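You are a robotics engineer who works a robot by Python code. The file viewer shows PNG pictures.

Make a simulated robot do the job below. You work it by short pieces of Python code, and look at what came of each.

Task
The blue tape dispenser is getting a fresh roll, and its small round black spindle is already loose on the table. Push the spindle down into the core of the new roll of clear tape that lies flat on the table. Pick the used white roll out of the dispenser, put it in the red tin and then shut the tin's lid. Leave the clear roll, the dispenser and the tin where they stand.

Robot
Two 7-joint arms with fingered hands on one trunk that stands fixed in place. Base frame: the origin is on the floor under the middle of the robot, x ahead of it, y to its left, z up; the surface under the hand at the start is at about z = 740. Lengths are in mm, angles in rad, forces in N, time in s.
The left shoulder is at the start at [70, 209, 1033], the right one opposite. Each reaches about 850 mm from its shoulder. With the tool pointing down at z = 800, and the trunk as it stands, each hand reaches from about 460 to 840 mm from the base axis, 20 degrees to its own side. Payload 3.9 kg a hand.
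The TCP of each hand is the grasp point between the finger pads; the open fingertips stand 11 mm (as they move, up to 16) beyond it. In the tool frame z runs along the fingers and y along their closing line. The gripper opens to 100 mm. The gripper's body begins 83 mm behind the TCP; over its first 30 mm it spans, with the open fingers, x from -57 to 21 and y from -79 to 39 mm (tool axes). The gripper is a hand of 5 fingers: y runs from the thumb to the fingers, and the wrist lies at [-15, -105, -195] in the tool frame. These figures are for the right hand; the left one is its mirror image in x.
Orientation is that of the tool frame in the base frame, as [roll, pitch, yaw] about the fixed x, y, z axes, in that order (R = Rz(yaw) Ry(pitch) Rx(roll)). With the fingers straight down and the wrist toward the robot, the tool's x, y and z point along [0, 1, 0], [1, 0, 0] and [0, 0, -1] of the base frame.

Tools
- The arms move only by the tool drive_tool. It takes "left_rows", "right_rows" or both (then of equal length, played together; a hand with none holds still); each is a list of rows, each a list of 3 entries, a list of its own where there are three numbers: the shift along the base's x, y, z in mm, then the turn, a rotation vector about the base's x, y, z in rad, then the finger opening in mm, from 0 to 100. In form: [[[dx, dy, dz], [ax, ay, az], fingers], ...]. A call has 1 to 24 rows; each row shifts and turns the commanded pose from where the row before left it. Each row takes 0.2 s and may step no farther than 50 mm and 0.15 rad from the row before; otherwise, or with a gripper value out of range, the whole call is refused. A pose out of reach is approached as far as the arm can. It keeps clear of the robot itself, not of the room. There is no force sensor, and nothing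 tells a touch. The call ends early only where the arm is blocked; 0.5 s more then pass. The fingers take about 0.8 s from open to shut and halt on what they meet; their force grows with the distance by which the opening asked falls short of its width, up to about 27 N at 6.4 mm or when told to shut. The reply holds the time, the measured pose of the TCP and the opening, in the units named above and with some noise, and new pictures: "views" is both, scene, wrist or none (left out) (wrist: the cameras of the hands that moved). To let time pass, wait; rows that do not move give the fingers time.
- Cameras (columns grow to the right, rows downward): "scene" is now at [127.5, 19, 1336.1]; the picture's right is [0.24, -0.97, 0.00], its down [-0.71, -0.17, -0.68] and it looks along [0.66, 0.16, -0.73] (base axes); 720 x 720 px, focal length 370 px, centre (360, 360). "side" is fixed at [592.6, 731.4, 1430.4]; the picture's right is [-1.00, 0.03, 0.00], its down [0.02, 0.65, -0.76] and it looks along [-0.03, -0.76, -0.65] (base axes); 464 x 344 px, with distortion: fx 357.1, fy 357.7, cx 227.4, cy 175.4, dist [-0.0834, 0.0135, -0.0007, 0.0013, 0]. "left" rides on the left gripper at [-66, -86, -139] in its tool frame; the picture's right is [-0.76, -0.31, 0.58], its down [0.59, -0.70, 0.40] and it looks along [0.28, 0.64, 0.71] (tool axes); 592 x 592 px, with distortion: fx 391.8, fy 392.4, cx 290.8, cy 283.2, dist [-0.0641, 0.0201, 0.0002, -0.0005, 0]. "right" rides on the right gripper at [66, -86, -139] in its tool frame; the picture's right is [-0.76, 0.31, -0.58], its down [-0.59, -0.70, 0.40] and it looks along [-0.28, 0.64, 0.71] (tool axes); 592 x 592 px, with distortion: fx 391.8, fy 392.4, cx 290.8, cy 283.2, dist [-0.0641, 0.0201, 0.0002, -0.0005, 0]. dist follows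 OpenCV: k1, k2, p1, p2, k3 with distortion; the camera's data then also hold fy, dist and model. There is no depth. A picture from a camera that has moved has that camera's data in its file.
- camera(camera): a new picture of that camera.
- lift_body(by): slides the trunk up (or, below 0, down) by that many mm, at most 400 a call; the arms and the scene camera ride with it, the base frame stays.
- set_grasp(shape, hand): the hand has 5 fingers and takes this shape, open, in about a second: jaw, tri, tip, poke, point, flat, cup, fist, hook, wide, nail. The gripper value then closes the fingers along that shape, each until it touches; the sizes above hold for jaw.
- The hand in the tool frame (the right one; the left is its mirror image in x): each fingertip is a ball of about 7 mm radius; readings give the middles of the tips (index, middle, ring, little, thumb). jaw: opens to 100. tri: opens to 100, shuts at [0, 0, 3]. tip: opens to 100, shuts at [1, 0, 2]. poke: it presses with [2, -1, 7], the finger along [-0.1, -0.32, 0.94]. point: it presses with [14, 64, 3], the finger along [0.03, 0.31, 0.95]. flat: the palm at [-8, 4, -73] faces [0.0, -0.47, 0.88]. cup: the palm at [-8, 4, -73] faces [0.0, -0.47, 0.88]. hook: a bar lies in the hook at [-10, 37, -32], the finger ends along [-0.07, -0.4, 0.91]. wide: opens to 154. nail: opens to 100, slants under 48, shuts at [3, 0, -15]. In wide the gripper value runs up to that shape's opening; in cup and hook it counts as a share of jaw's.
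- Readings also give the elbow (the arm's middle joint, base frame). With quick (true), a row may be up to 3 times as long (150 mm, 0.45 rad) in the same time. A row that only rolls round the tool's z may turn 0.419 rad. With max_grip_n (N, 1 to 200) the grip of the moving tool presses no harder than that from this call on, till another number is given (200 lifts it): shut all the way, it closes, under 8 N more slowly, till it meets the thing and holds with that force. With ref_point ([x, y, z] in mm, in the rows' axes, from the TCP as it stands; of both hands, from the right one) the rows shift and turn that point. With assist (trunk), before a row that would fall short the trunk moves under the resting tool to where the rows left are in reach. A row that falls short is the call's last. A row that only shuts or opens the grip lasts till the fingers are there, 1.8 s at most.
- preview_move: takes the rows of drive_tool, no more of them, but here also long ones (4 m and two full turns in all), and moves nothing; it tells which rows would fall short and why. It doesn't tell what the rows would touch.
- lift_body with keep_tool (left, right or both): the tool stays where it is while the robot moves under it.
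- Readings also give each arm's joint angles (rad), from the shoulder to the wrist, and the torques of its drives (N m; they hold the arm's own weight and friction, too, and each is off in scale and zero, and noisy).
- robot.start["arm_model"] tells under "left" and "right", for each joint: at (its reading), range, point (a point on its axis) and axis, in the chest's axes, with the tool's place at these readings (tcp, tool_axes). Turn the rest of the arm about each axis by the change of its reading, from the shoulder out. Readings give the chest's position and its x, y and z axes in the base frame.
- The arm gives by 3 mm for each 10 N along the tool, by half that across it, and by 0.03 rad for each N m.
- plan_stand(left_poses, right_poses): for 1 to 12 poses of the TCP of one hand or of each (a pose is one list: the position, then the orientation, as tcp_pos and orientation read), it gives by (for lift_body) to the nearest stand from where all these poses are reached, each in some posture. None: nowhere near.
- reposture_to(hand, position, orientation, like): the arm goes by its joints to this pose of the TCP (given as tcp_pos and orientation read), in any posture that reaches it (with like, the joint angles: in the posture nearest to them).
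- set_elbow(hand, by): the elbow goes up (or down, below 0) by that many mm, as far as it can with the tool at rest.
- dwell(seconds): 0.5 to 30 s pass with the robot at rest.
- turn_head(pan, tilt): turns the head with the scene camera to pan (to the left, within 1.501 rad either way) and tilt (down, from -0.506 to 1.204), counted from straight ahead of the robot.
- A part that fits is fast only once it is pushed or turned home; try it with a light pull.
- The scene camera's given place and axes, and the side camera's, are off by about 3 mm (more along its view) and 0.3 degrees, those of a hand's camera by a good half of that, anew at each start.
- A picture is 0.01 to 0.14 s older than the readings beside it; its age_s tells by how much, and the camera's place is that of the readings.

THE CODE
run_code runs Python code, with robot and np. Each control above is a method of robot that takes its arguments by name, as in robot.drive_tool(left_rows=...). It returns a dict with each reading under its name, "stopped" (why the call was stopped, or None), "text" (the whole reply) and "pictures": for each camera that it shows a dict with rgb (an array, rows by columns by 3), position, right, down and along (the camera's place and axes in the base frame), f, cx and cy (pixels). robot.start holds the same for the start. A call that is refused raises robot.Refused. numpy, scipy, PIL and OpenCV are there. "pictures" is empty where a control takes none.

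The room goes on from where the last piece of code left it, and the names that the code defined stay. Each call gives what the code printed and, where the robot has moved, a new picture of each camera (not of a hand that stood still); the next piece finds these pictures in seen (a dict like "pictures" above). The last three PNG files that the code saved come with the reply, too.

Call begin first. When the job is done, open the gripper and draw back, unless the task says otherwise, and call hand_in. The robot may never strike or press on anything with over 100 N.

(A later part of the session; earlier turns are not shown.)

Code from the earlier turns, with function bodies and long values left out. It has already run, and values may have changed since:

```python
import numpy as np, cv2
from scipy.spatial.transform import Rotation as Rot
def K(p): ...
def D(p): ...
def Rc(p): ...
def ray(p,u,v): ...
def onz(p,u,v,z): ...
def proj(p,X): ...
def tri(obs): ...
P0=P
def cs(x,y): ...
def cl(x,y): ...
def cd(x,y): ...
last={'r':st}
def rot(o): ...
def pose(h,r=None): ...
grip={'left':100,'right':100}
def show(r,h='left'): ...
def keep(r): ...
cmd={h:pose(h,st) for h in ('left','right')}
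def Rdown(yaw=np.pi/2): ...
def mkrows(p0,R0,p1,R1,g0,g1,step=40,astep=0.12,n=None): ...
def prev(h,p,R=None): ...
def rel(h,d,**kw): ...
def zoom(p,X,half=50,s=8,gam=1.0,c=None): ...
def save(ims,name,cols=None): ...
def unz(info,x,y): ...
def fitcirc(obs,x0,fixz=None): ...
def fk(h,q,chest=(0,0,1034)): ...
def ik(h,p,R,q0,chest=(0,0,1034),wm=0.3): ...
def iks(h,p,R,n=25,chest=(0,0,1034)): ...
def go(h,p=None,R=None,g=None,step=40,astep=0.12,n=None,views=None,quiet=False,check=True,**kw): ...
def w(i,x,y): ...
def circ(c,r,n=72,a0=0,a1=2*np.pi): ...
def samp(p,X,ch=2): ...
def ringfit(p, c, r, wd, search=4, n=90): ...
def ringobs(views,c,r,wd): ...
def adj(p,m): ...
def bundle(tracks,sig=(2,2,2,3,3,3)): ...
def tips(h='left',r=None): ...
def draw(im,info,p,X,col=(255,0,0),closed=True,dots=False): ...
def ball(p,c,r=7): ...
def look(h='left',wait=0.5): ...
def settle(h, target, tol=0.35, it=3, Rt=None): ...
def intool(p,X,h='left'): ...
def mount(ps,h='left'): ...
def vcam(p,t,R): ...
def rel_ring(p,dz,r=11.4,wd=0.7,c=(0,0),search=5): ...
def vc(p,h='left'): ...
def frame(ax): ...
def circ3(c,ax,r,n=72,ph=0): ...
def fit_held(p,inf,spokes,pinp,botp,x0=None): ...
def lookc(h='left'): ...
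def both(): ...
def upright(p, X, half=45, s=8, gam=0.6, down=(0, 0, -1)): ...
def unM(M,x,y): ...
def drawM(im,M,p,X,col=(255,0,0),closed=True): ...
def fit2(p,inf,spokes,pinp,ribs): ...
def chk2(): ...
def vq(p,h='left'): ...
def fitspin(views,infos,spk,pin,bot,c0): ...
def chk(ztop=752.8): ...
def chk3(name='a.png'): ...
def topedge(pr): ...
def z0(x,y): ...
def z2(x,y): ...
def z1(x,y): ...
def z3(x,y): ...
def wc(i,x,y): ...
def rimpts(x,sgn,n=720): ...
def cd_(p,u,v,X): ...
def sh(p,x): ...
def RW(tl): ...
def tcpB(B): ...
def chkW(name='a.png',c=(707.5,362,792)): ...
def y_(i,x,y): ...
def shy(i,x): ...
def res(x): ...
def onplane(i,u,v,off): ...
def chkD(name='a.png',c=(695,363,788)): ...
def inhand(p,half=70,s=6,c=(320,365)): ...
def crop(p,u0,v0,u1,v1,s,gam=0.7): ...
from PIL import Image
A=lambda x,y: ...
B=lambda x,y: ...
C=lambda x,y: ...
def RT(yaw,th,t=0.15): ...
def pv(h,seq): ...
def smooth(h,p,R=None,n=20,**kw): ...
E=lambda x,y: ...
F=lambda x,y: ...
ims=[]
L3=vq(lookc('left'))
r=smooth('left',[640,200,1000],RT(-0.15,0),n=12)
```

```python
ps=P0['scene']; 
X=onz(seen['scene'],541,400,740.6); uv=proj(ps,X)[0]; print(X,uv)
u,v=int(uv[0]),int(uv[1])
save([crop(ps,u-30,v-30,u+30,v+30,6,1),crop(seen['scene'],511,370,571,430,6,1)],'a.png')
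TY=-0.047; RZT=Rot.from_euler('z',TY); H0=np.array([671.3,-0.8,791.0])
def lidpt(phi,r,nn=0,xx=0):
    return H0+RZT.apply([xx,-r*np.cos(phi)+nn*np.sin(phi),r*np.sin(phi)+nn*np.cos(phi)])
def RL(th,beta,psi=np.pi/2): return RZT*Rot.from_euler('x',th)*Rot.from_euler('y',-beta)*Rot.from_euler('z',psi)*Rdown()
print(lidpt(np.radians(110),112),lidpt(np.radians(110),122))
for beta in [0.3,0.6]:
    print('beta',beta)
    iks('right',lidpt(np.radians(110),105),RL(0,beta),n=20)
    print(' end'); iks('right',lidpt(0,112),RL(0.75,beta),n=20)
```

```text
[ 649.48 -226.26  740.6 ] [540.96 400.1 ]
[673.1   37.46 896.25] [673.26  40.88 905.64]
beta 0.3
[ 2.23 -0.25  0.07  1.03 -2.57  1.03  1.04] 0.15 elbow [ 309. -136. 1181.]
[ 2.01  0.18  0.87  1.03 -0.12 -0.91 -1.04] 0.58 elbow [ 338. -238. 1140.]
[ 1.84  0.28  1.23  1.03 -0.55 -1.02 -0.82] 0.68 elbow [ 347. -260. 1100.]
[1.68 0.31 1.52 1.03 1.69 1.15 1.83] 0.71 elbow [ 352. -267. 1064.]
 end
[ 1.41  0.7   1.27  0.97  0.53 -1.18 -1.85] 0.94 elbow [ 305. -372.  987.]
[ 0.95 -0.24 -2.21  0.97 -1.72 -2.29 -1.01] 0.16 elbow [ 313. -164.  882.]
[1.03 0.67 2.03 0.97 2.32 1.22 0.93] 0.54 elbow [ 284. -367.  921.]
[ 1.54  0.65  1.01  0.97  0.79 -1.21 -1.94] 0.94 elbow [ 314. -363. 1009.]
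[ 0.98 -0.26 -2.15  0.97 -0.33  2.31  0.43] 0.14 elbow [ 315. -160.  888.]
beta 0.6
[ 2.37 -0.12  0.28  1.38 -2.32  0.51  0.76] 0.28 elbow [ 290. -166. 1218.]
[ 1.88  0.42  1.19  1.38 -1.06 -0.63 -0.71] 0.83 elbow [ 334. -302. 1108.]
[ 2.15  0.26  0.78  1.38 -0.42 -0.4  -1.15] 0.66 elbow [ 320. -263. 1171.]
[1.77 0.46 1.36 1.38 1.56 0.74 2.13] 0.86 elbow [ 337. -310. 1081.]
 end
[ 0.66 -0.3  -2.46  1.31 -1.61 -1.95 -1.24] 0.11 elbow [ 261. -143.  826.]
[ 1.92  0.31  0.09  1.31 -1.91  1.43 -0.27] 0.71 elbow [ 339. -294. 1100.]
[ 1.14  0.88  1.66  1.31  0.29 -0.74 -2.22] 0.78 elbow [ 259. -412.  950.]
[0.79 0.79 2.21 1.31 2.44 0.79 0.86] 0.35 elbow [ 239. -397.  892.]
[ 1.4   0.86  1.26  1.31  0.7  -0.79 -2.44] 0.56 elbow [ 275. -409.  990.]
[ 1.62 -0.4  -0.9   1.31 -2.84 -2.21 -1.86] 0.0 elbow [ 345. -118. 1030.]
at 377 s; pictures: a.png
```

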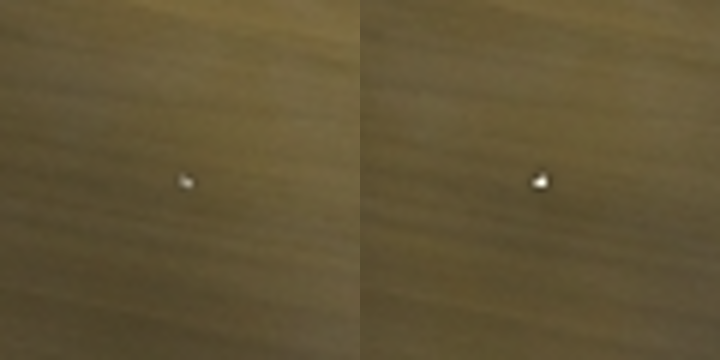

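```python
r=smooth('left',[600,330,1000],RT(-0.15,0),n=8)
r=keep(robot.set_grasp(shape='jaw',hand='right')); grip['right']=100
go('right',g=36,n=1,quiet=True,max_grip_n=4)
pt=np.array([630,-270,1010.]); Rt=RL(0.3,0.3)
q,e,m=ik('right',pt,Rt,np.array([1.84,0.5,1.2,1.2,0,-1.0,-1.3]),wm=3); print(q,e,m)
r=keep(robot.reposture_to(hand='right',position=[float(x) for x in pt],orientation=[float(x) for x in Rt.as_euler('xyz')],like=[float(x) for x in q]))
cmd['right']=(pt,Rt); print(r['text'])
```

```text
[ 2.01  0.95  1.24  1.08 -0.   -1.55 -1.09] 0.003090200501640452 0.955987538189782
clock: 384.8
left_tcp_pos: [600.4, 329.8, 999.6]
left_orientation: [-2.988, 0.001, 1.418]
left_width: 55.1
left_shape: tip
left_fingertips: [[0.3, 34.2, 4.6], [9.2, -11.7, -31.9], [23.9, -17.4, -40.6], [32.9, -16.1, -48.9], [-0.2, -34.9, 2.2]]
left_joint angles: [2.419, 0.974, 0.874, 1.428, -0.822, -1.417, 0.578]
left_joint torques: [13.25, -8.17, 7.85, -3.64, -0.11, 0.48, -0.07]
left_elbow: [202.2, 432.9, 1155.1]
right_tcp_pos: [628.4, -272.5, 1009.2]
right_orientation: [2.829, 0.284, 3.003]
right_width: 36.1
right_shape: jaw
right_fingertips: [[5.6, 24.9, 4.1], [-11.4, 24.9, 4.7], [-26.4, 25.8, -0.5], [-42.9, 27.7, -12.6], [-0.2, -25.9, 2.9]]
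right_joint angles: [2.042, 0.946, 1.178, 1.075, 0.033, -1.546, -1.11]
right_joint torques: [17.14, -4.99, 7.06, -1.52, 1.07, 0.48, 0.15]
right_elbow: [246.2, -429.9, 1107.8]
trunk travel left (down, up): [-675.0, 165.0]
chest position: [-0.6, -0.4, 1035.0]
chest axes: [[1.0, 0.0, 0.0002], [0.0, 1.0, 0.0002], [-0.0002, -0.0002, 1.0]]
head pan, tilt: [0.239, 0.817]
at 385 s; pictures: scene, right, left, side
```

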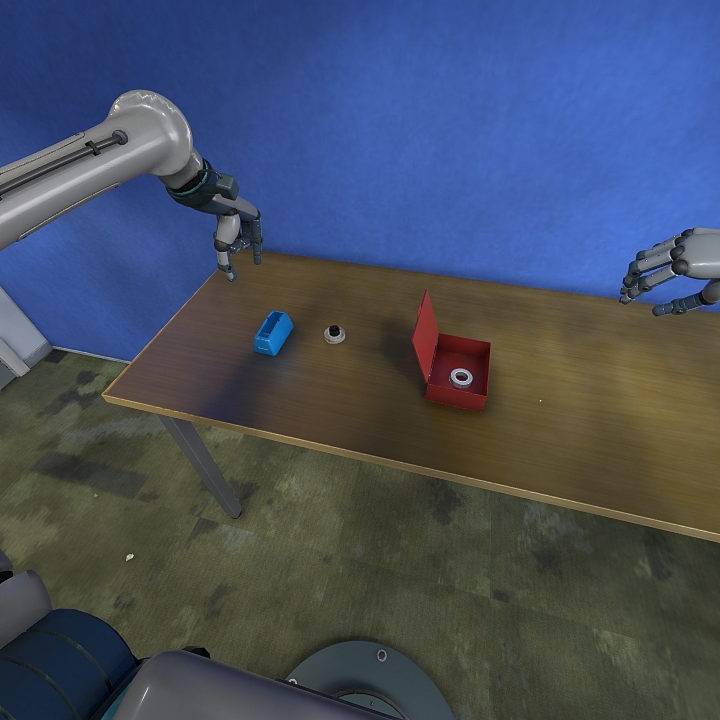

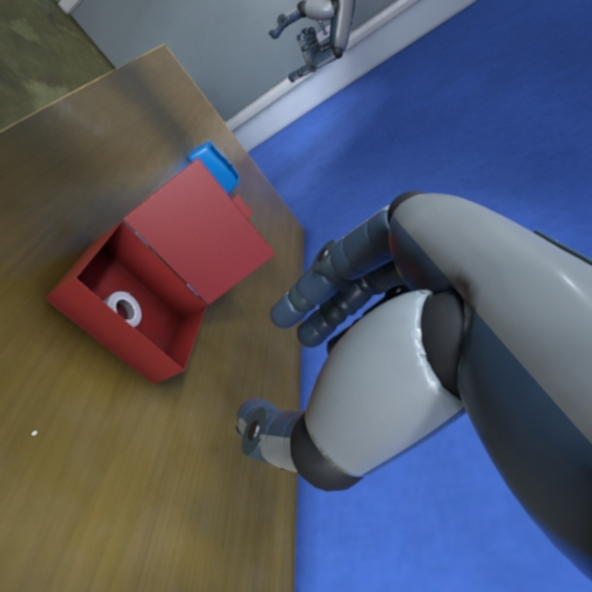

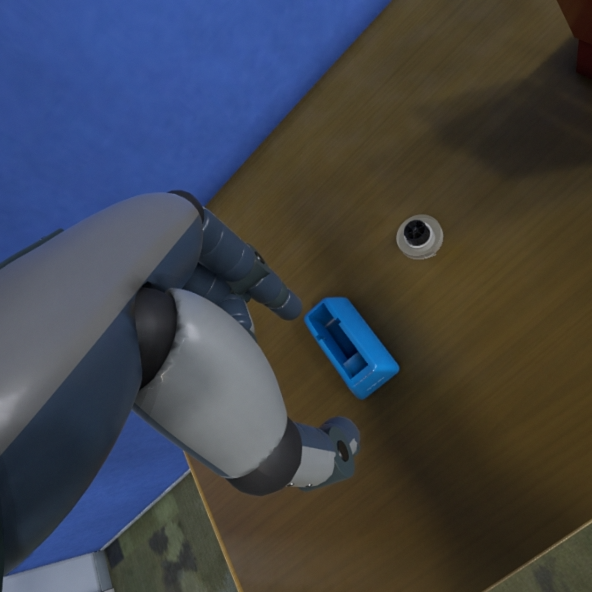

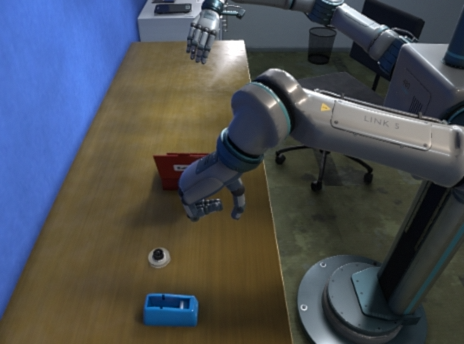

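```python
r=smooth('left',[540,450,1000],RT(-0.15,0),n=8)
BE=0.3; TH=np.array([-0.2,-16.5,2.9])   # thumb ball in tool frame at opening 18
PH=[0,5,15,30,60,90,110]; THS=[0.75,0.75,0.72,0.6,0.35,0.1,0.0]; RTS=[123,122,119,112,103,97,95]; NTS=[-11,-11,-11,-12,-15,-16.5,-15.5]
def arc(ph):
    R=RL(np.interp(ph,PH,THS),BE); T=lidpt(np.radians(ph),np.interp(ph,PH,RTS),np.interp(ph,PH,NTS),0)
    return T-R.apply(TH),R
for ph in PH: print(ph,arc(ph)[0])
pa,Ra=arc(110); dl=lidpt(np.radians(110),1)-H0
print(pv('right',[(pa+55*dl+[0,0,15],Ra),(pa+55*dl,Ra),(pa,Ra)]+[arc(p) for p in range(100,-1,-10)]))
r=smooth('right',pa+55*dl+[0,0,15],Ra,n=14)
print(r['right_joint angles'],pose('right')[0],cmd['right'][0])
```

```text
0 [ 664.95 -113.4   793.23]
5 [ 664.98 -112.9   803.91]
15 [ 665.22 -107.81  824.09]
30 [665.98 -91.56 848.16]
60 [667.91 -50.62 880.91]
90 [670.24  -1.1  892.35]
110 [671.87  33.64 888.28]
every row is in reach
[2.012, 0.161, 1.058, 0.92, -0.257, -1.087, -0.853] [673.2  52.4 954.5] [672.75  52.43 954.97]
at 390 s; pictures: scene, right, left, side
```

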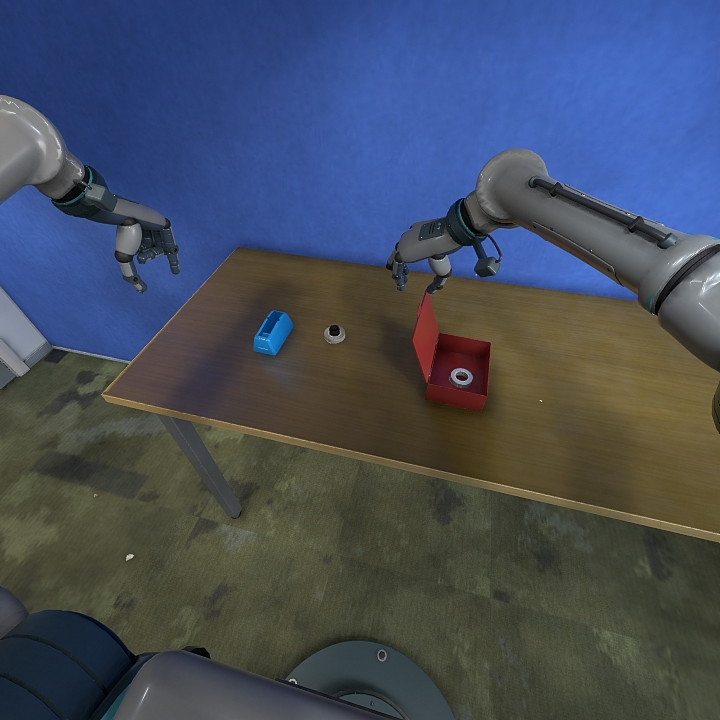

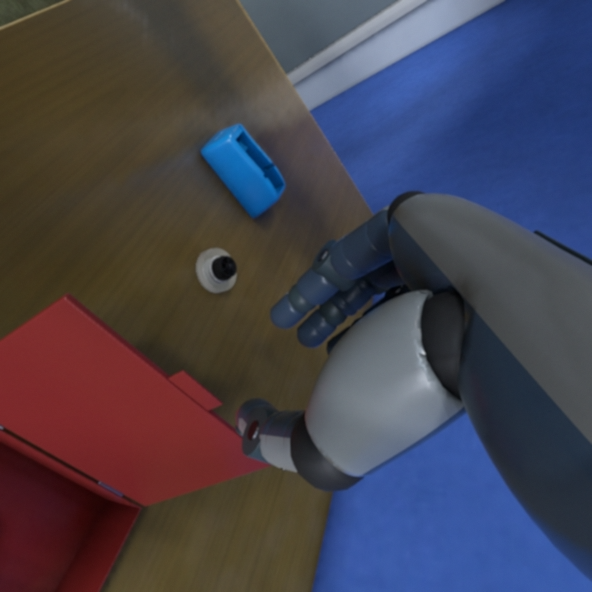

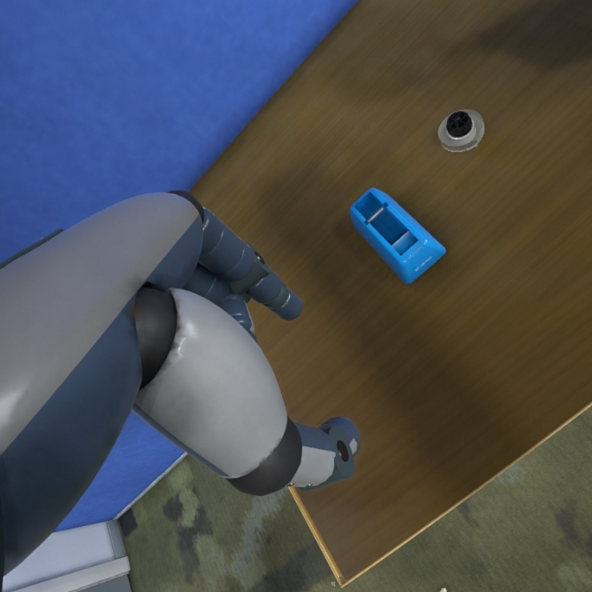

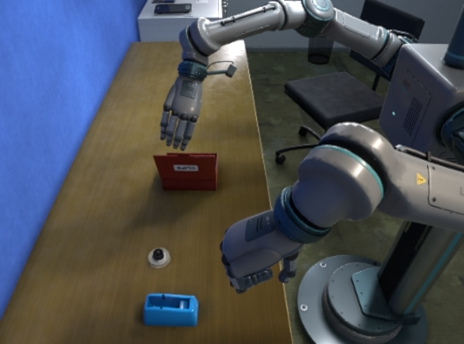

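```python
RA=seen['right']
r=smooth('right',pa+48*dl,Ra,n=5)
RB=look('right')
def lidov(p,ph,box,s,gam=0.7):
    im=crop(p,*box,s,gam).copy(); f=np.radians(ph)
    def dr(P,c):
        uv=((proj(p,P)+.5-box[:2])*s-.5).round().astype(np.int32); cv2.polylines(im,[uv],False,c,1,cv2.LINE_AA)
    dr([lidpt(f,r,-1.5,x) for r,x in [(2,-75),(112,-75),(112,-14),(122,-14),(122,14),(112,14),(112,75),(2,75)]],(0,255,0))
    dr([[596.5,1,789.5],[591.5,-107.5,789.5],[741.5,-114.7,789.5],[746,-6.1,789.5],[596.5,1,789.5]],(255,255,0))
    for t in tips('right')[[0,1,4]]:
        uv=((proj(p,t)[0]+.5-box[:2])*s-.5).round().astype(int); cv2.circle(im,tuple(map(int,uv)),4,(0,255,255),-1)
    return im
Image.fromarray(lidov(RB,110,(0,240,352,592),3)).save('a.png')
Image.fromarray(lidov(look('scene'),110,(370,250,530,420),6)).save('b.png')
print(tips('right'))
```

```text
[[669.07  75.38 927.88]
 [685.46  74.59 932.37]
 [698.26  74.85 941.79]
 [710.49  76.13 958.26]
 [671.81  24.39 930.63]]
at 392 s; pictures: scene, right, side, a.png, b.png
```

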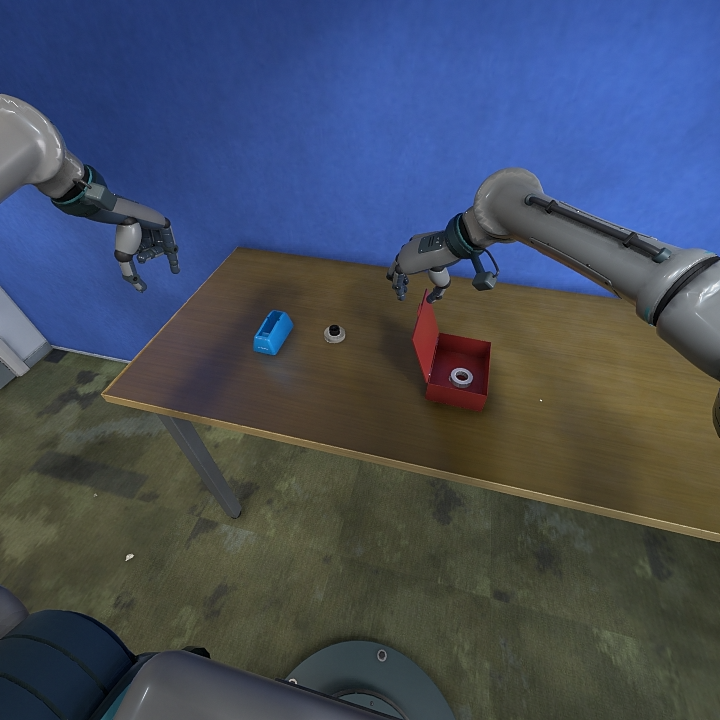

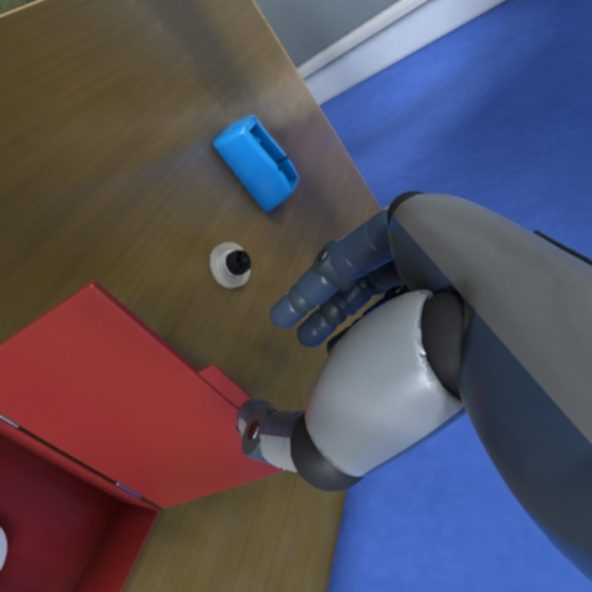

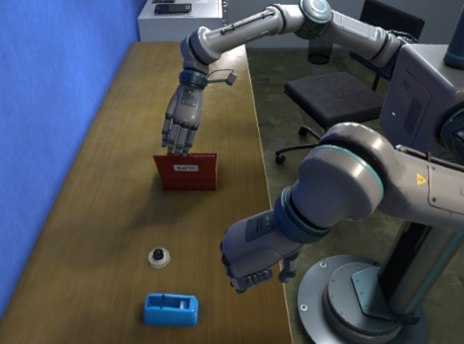

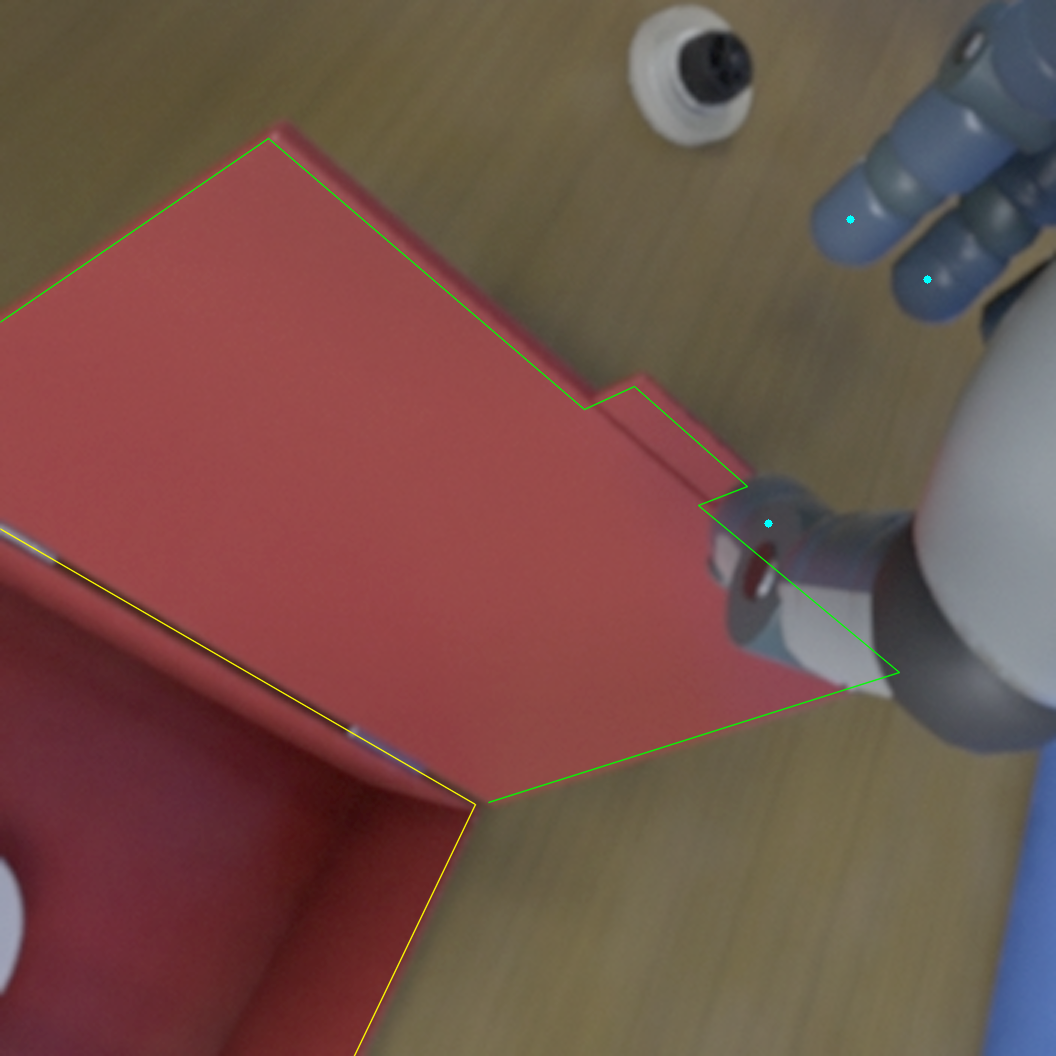

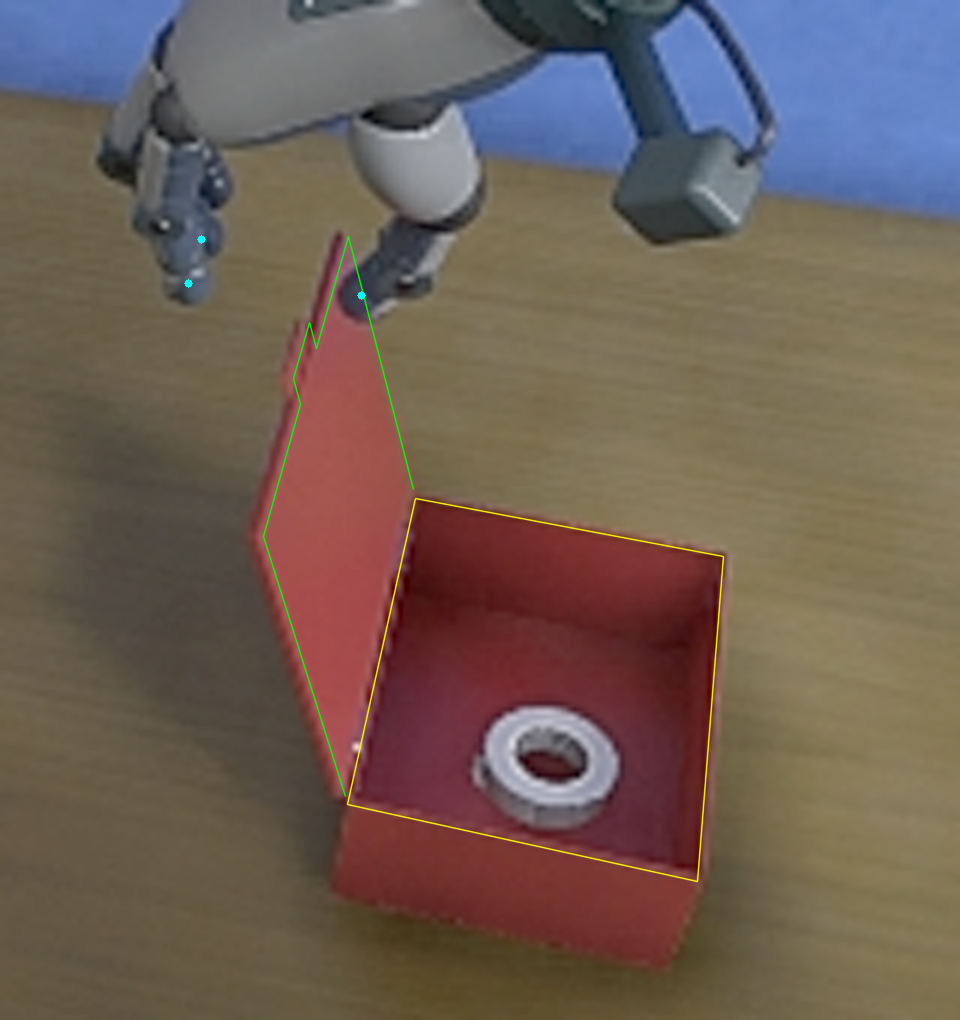

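```python
NTS=[-11,-11,-11,-12,-14,-15,-13.5]
pa,Ra=arc(110)
r=smooth('right',pa,Ra,n=10)
r=go('right',g=26,n=1,quiet=True); r=go('right',g=19,n=1,quiet=True)
r=keep(robot.dwell(seconds=0.5))
print(r['right_width'],r['right_fingertips'],r['right_joint torques'])
RB=look('right')
Image.fromarray(lidov(RB,110,(80,200,432,552),3)).save('a.png')
Image.fromarray(lidov(look('scene'),110,(370,250,530,420),6)).save('b.png')
```

```text
20.3 [[6.6, 15.3, 4.0], [-11.7, 15.9, 3.4], [-26.7, 17.5, 0.0], [-42.1, 18.2, -10.2], [-0.1, -17.2, 2.5]] [20.83, 1.25, 5.6, -3.3, 0.56, 0.56, 0.11]
at 398 s; pictures: scene, right, side, a.png, b.png
```

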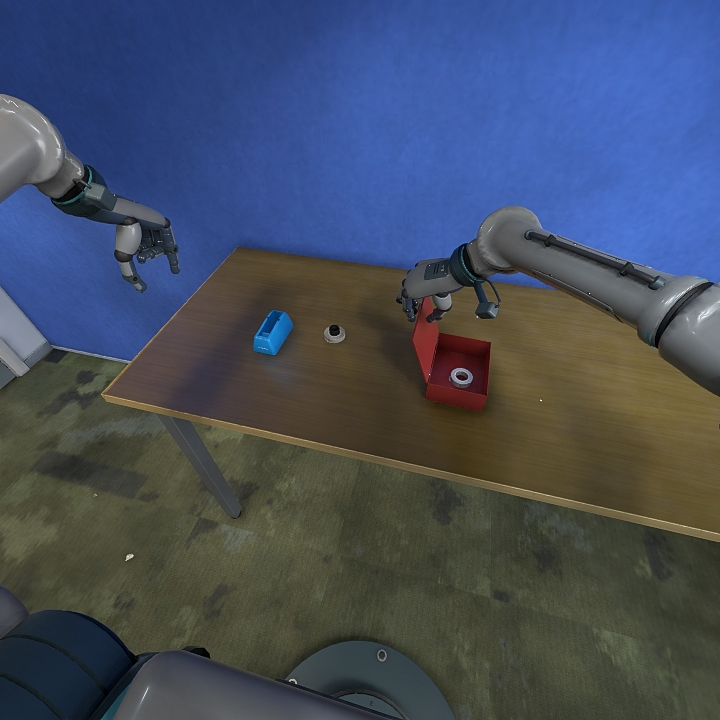

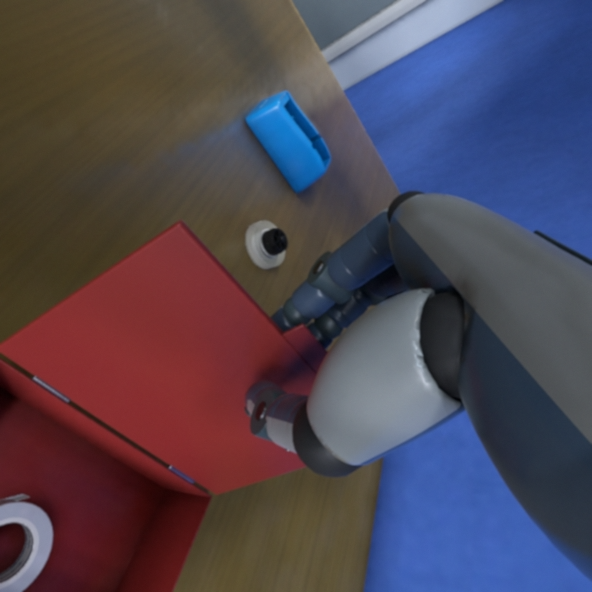

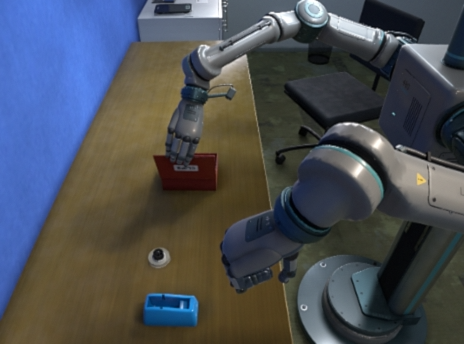

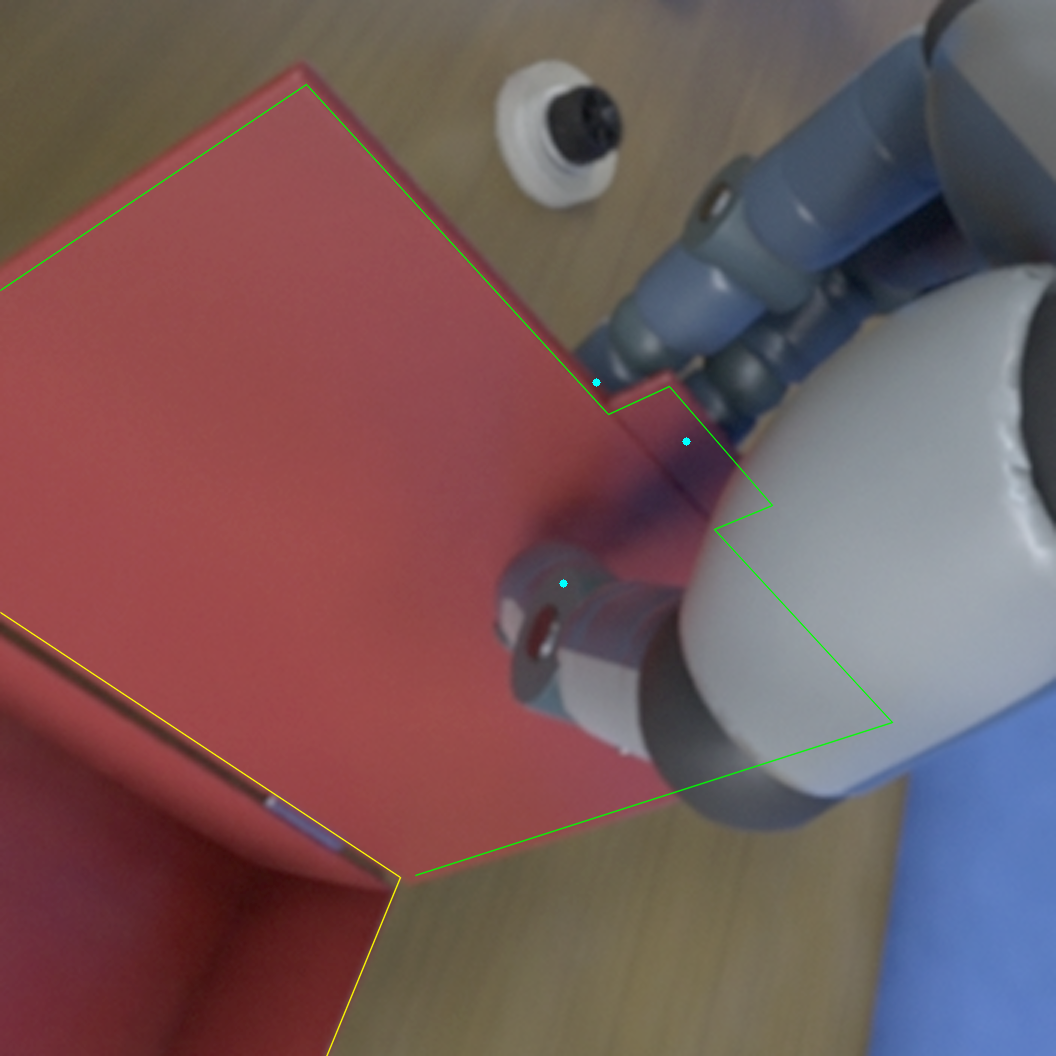

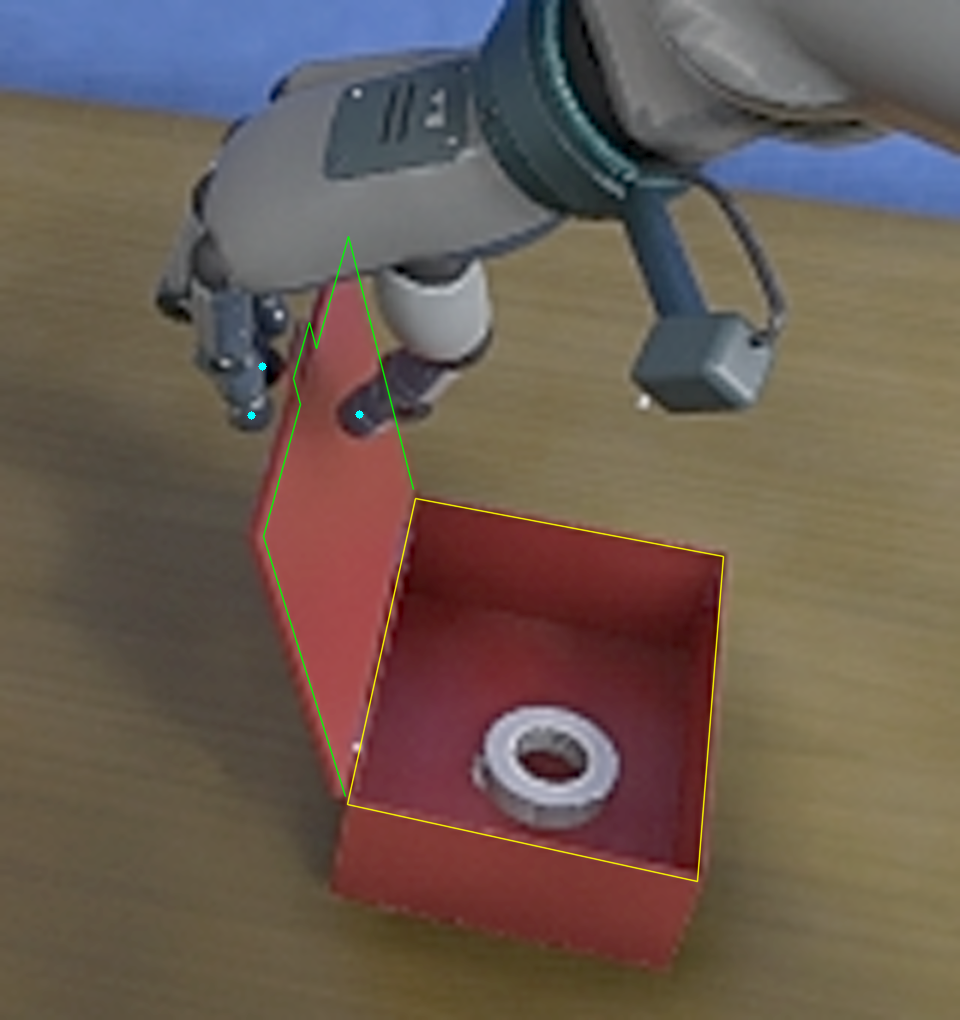

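```python
def swing(a,b,st=2.5):
    p0,R0=cmd['right']; rows=[]
    n=int(np.ceil(abs(a-b)/st))
    for ph in np.linspace(a,b,n+1)[1:]:
        p,R=arc(ph); rows.append([[float(x) for x in p-p0],[float(x) for x in (R*R0.inv()).as_rotvec()],grip['right']]); p0,R0=p,R
    t=robot.preview_move(right_rows=rows)['text']
    if 'every row is in reach' not in t: raise RuntimeError(t)
    r=keep(robot.drive_tool(right_rows=rows)); cmd['right']=(p0,R0)
    print(r['stopped'],pose('right')[0],p0,r['right_width'],r['right_fingertips'],r['right_joint torques'])
    Image.fromarray(lidov(look('right'),b,(80,200,432,552),3)).save('a.png')
    Image.fromarray(lidov(look('scene'),b,(390,270,550,430),6)).save('b.png')
swing(110,80)
```

```text
None [669.7 -15.5 890.7] [669.51 -16.64 891.62] 20.1 [[6.6, 15.3, 4.0], [-11.7, 15.9, 3.4], [-26.7, 17.5, 0.0], [-42.1, 18.2, -10.2], [-0.1, -17.2, 2.5]] [20.06, 0.16, 7.37, -2.01, 0.77, 0.65, 0.04]
at 402 s; pictures: scene, right, side, a.png, b.png
```

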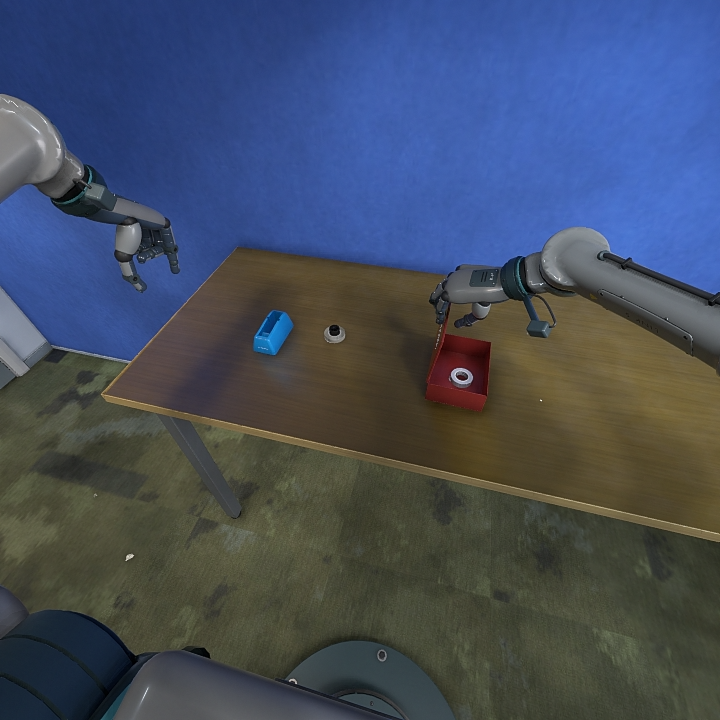

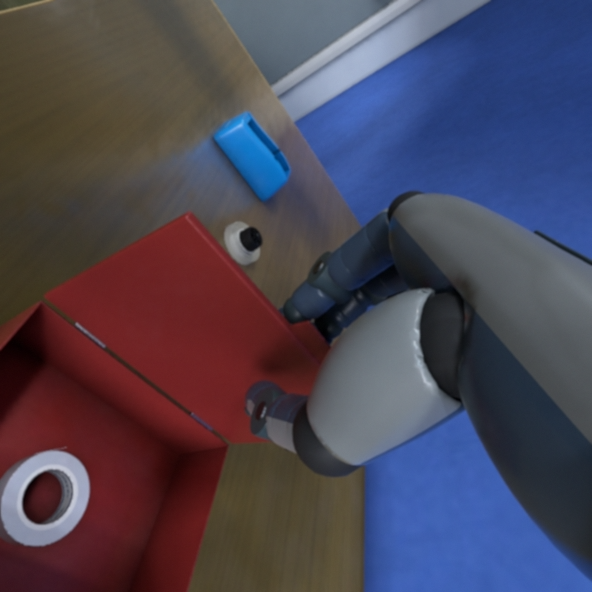

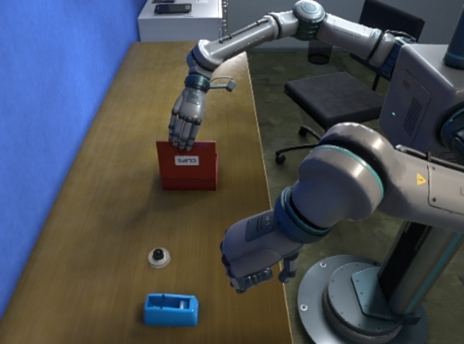

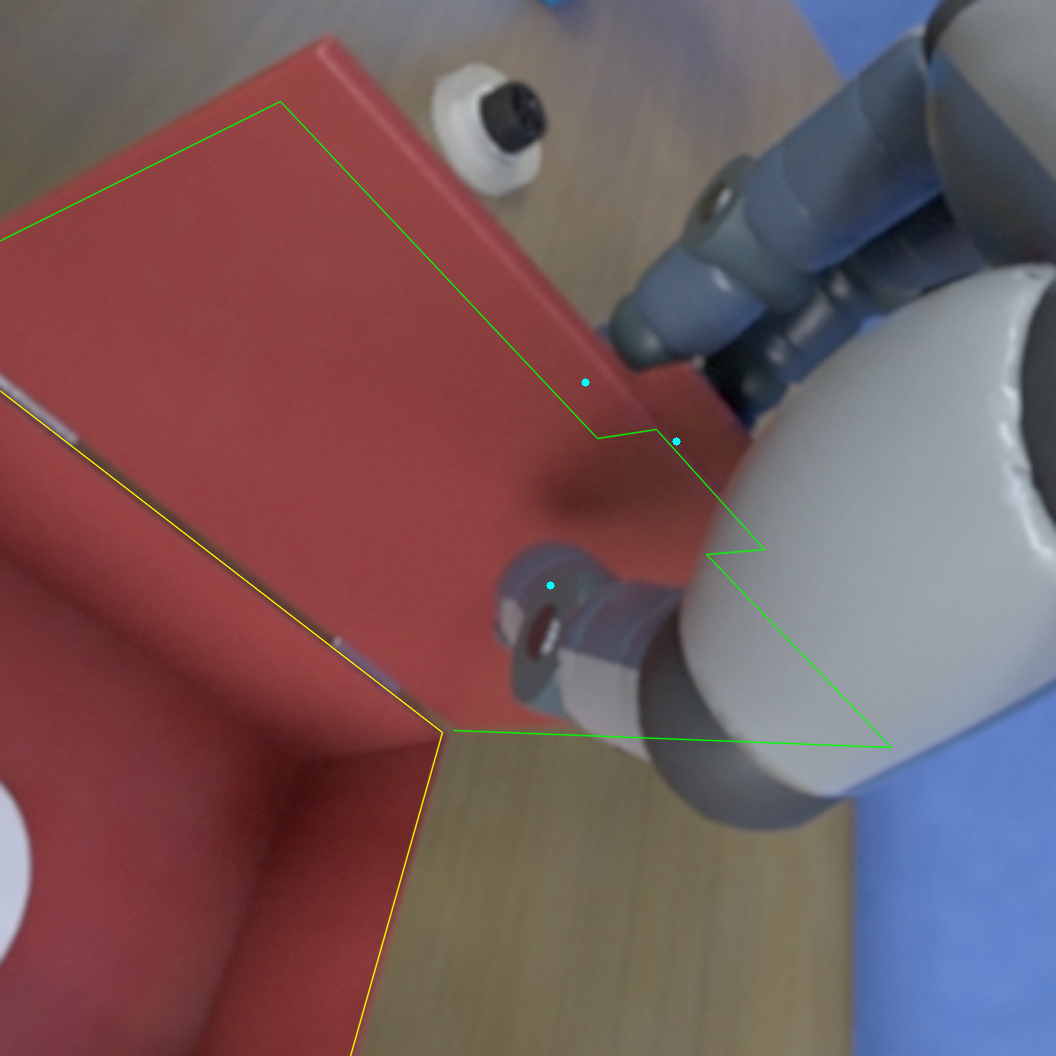

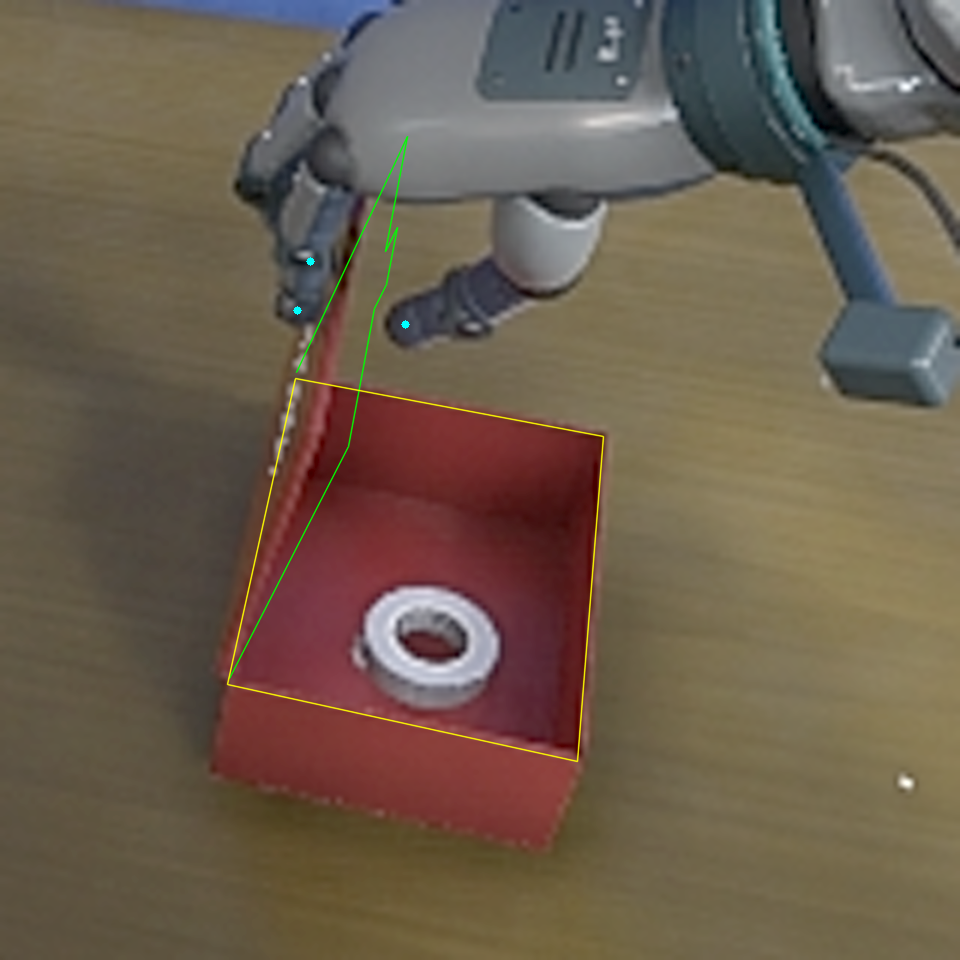

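```python
swing(80,35)
```

```text
None [666.8 -87.3 855.9] [666.26 -85.69 855.32] 20.1 [[6.6, 15.3, 4.0], [-11.7, 15.9, 3.4], [-26.7, 17.5, 0.0], [-42.1, 18.2, -10.2], [-0.1, -17.2, 2.5]] [18.63, -0.09, 7.51, -0.04, 1.02, 0.15, 0.03]
at 407 s; pictures: scene, right, side, a.png, b.png
```

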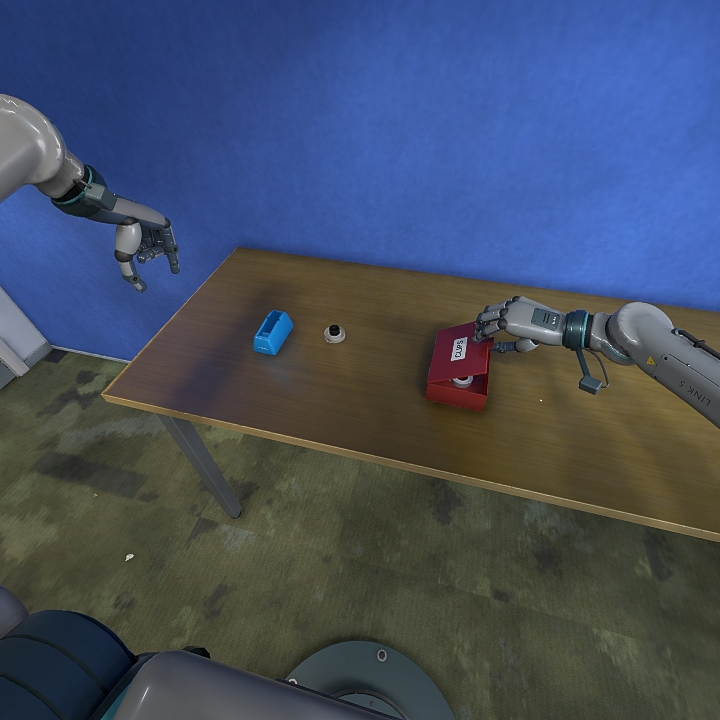

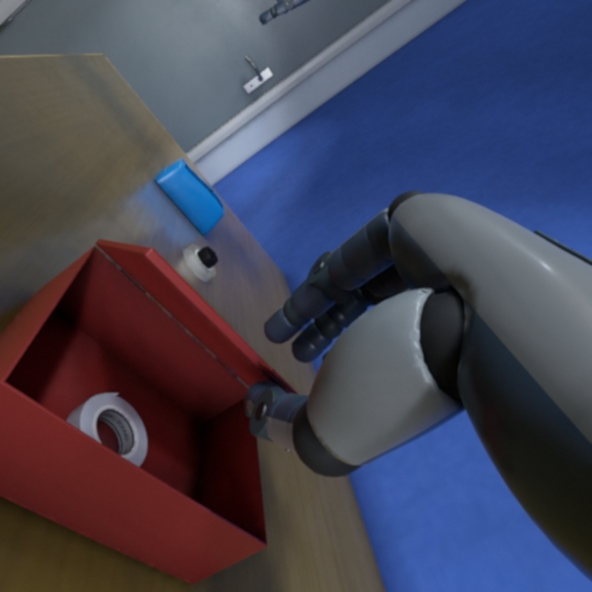

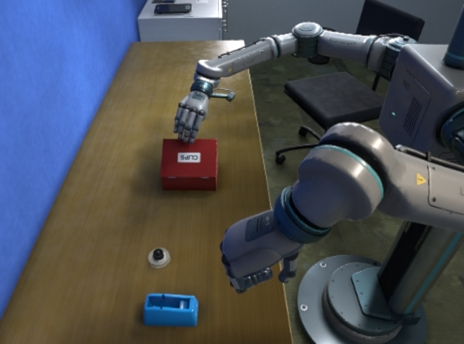

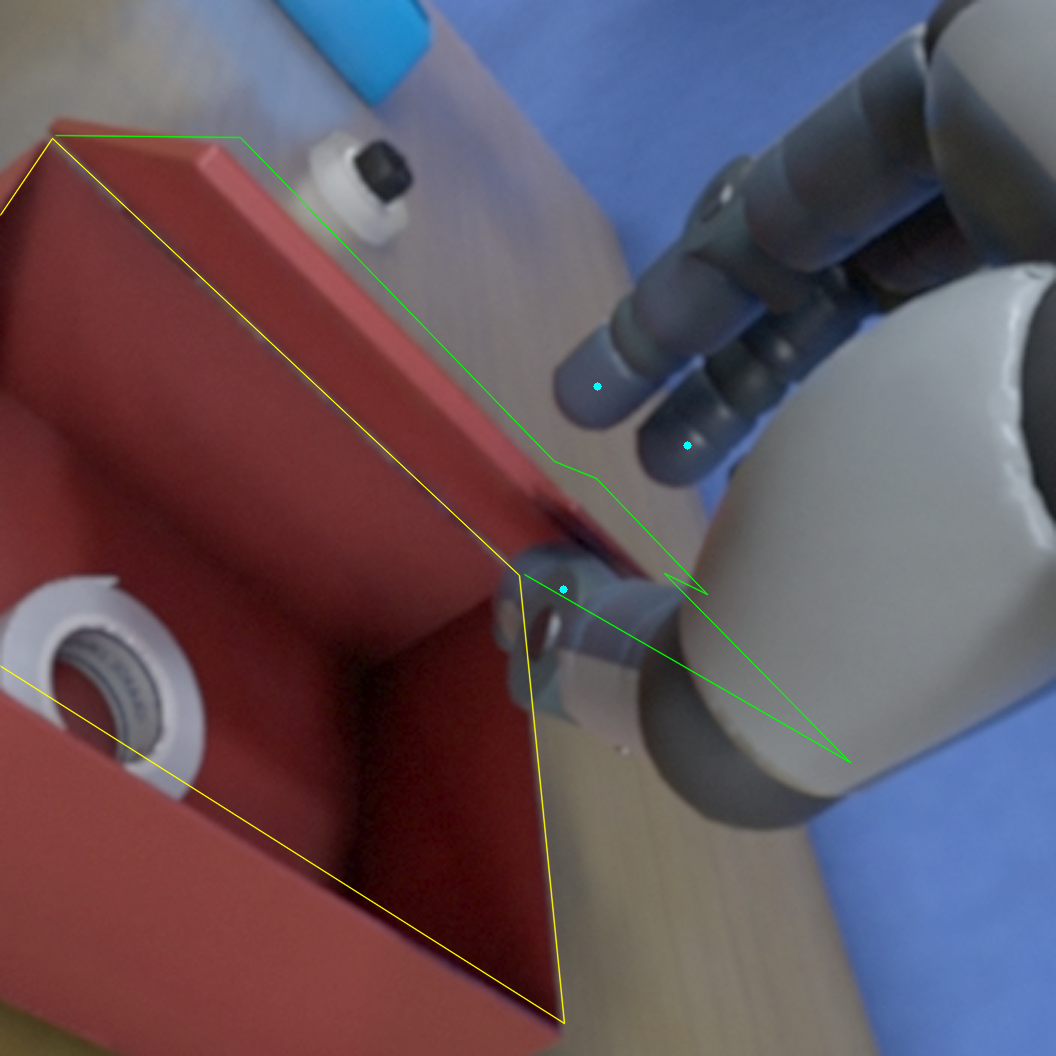

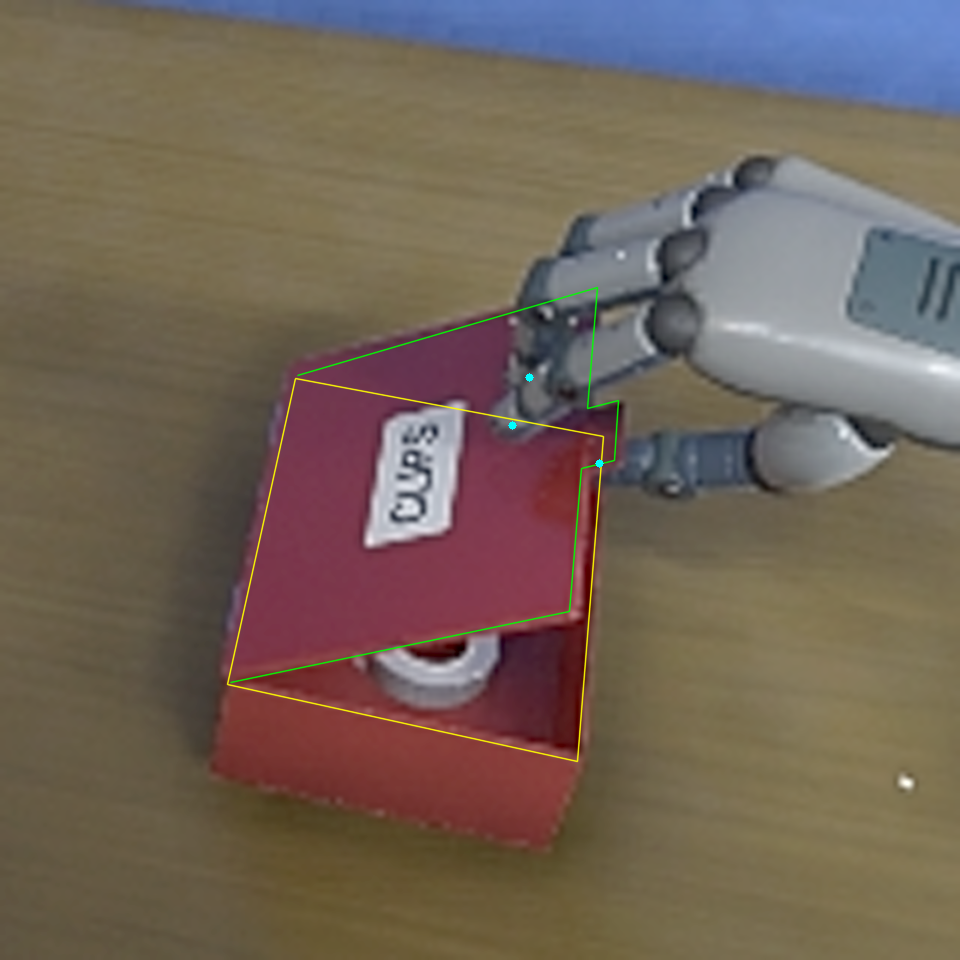

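```python
RTS=[122,121,118,112,103,97,95]
swing(35,9,2)
```

```text
None [ 665.7 -110.2  812.2] [ 665.1  -110.29  811.98] 20.1 [[6.6, 15.3, 4.0], [-11.7, 15.9, 3.4], [-26.7, 17.5, 0.0], [-42.1, 18.2, -10.2], [-0.1, -17.2, 2.5]] [19.62, 1.39, 6.77, 0.78, 1.05, -0.03, 0.14]
at 411 s; pictures: scene, right, side, a.png, b.png
```

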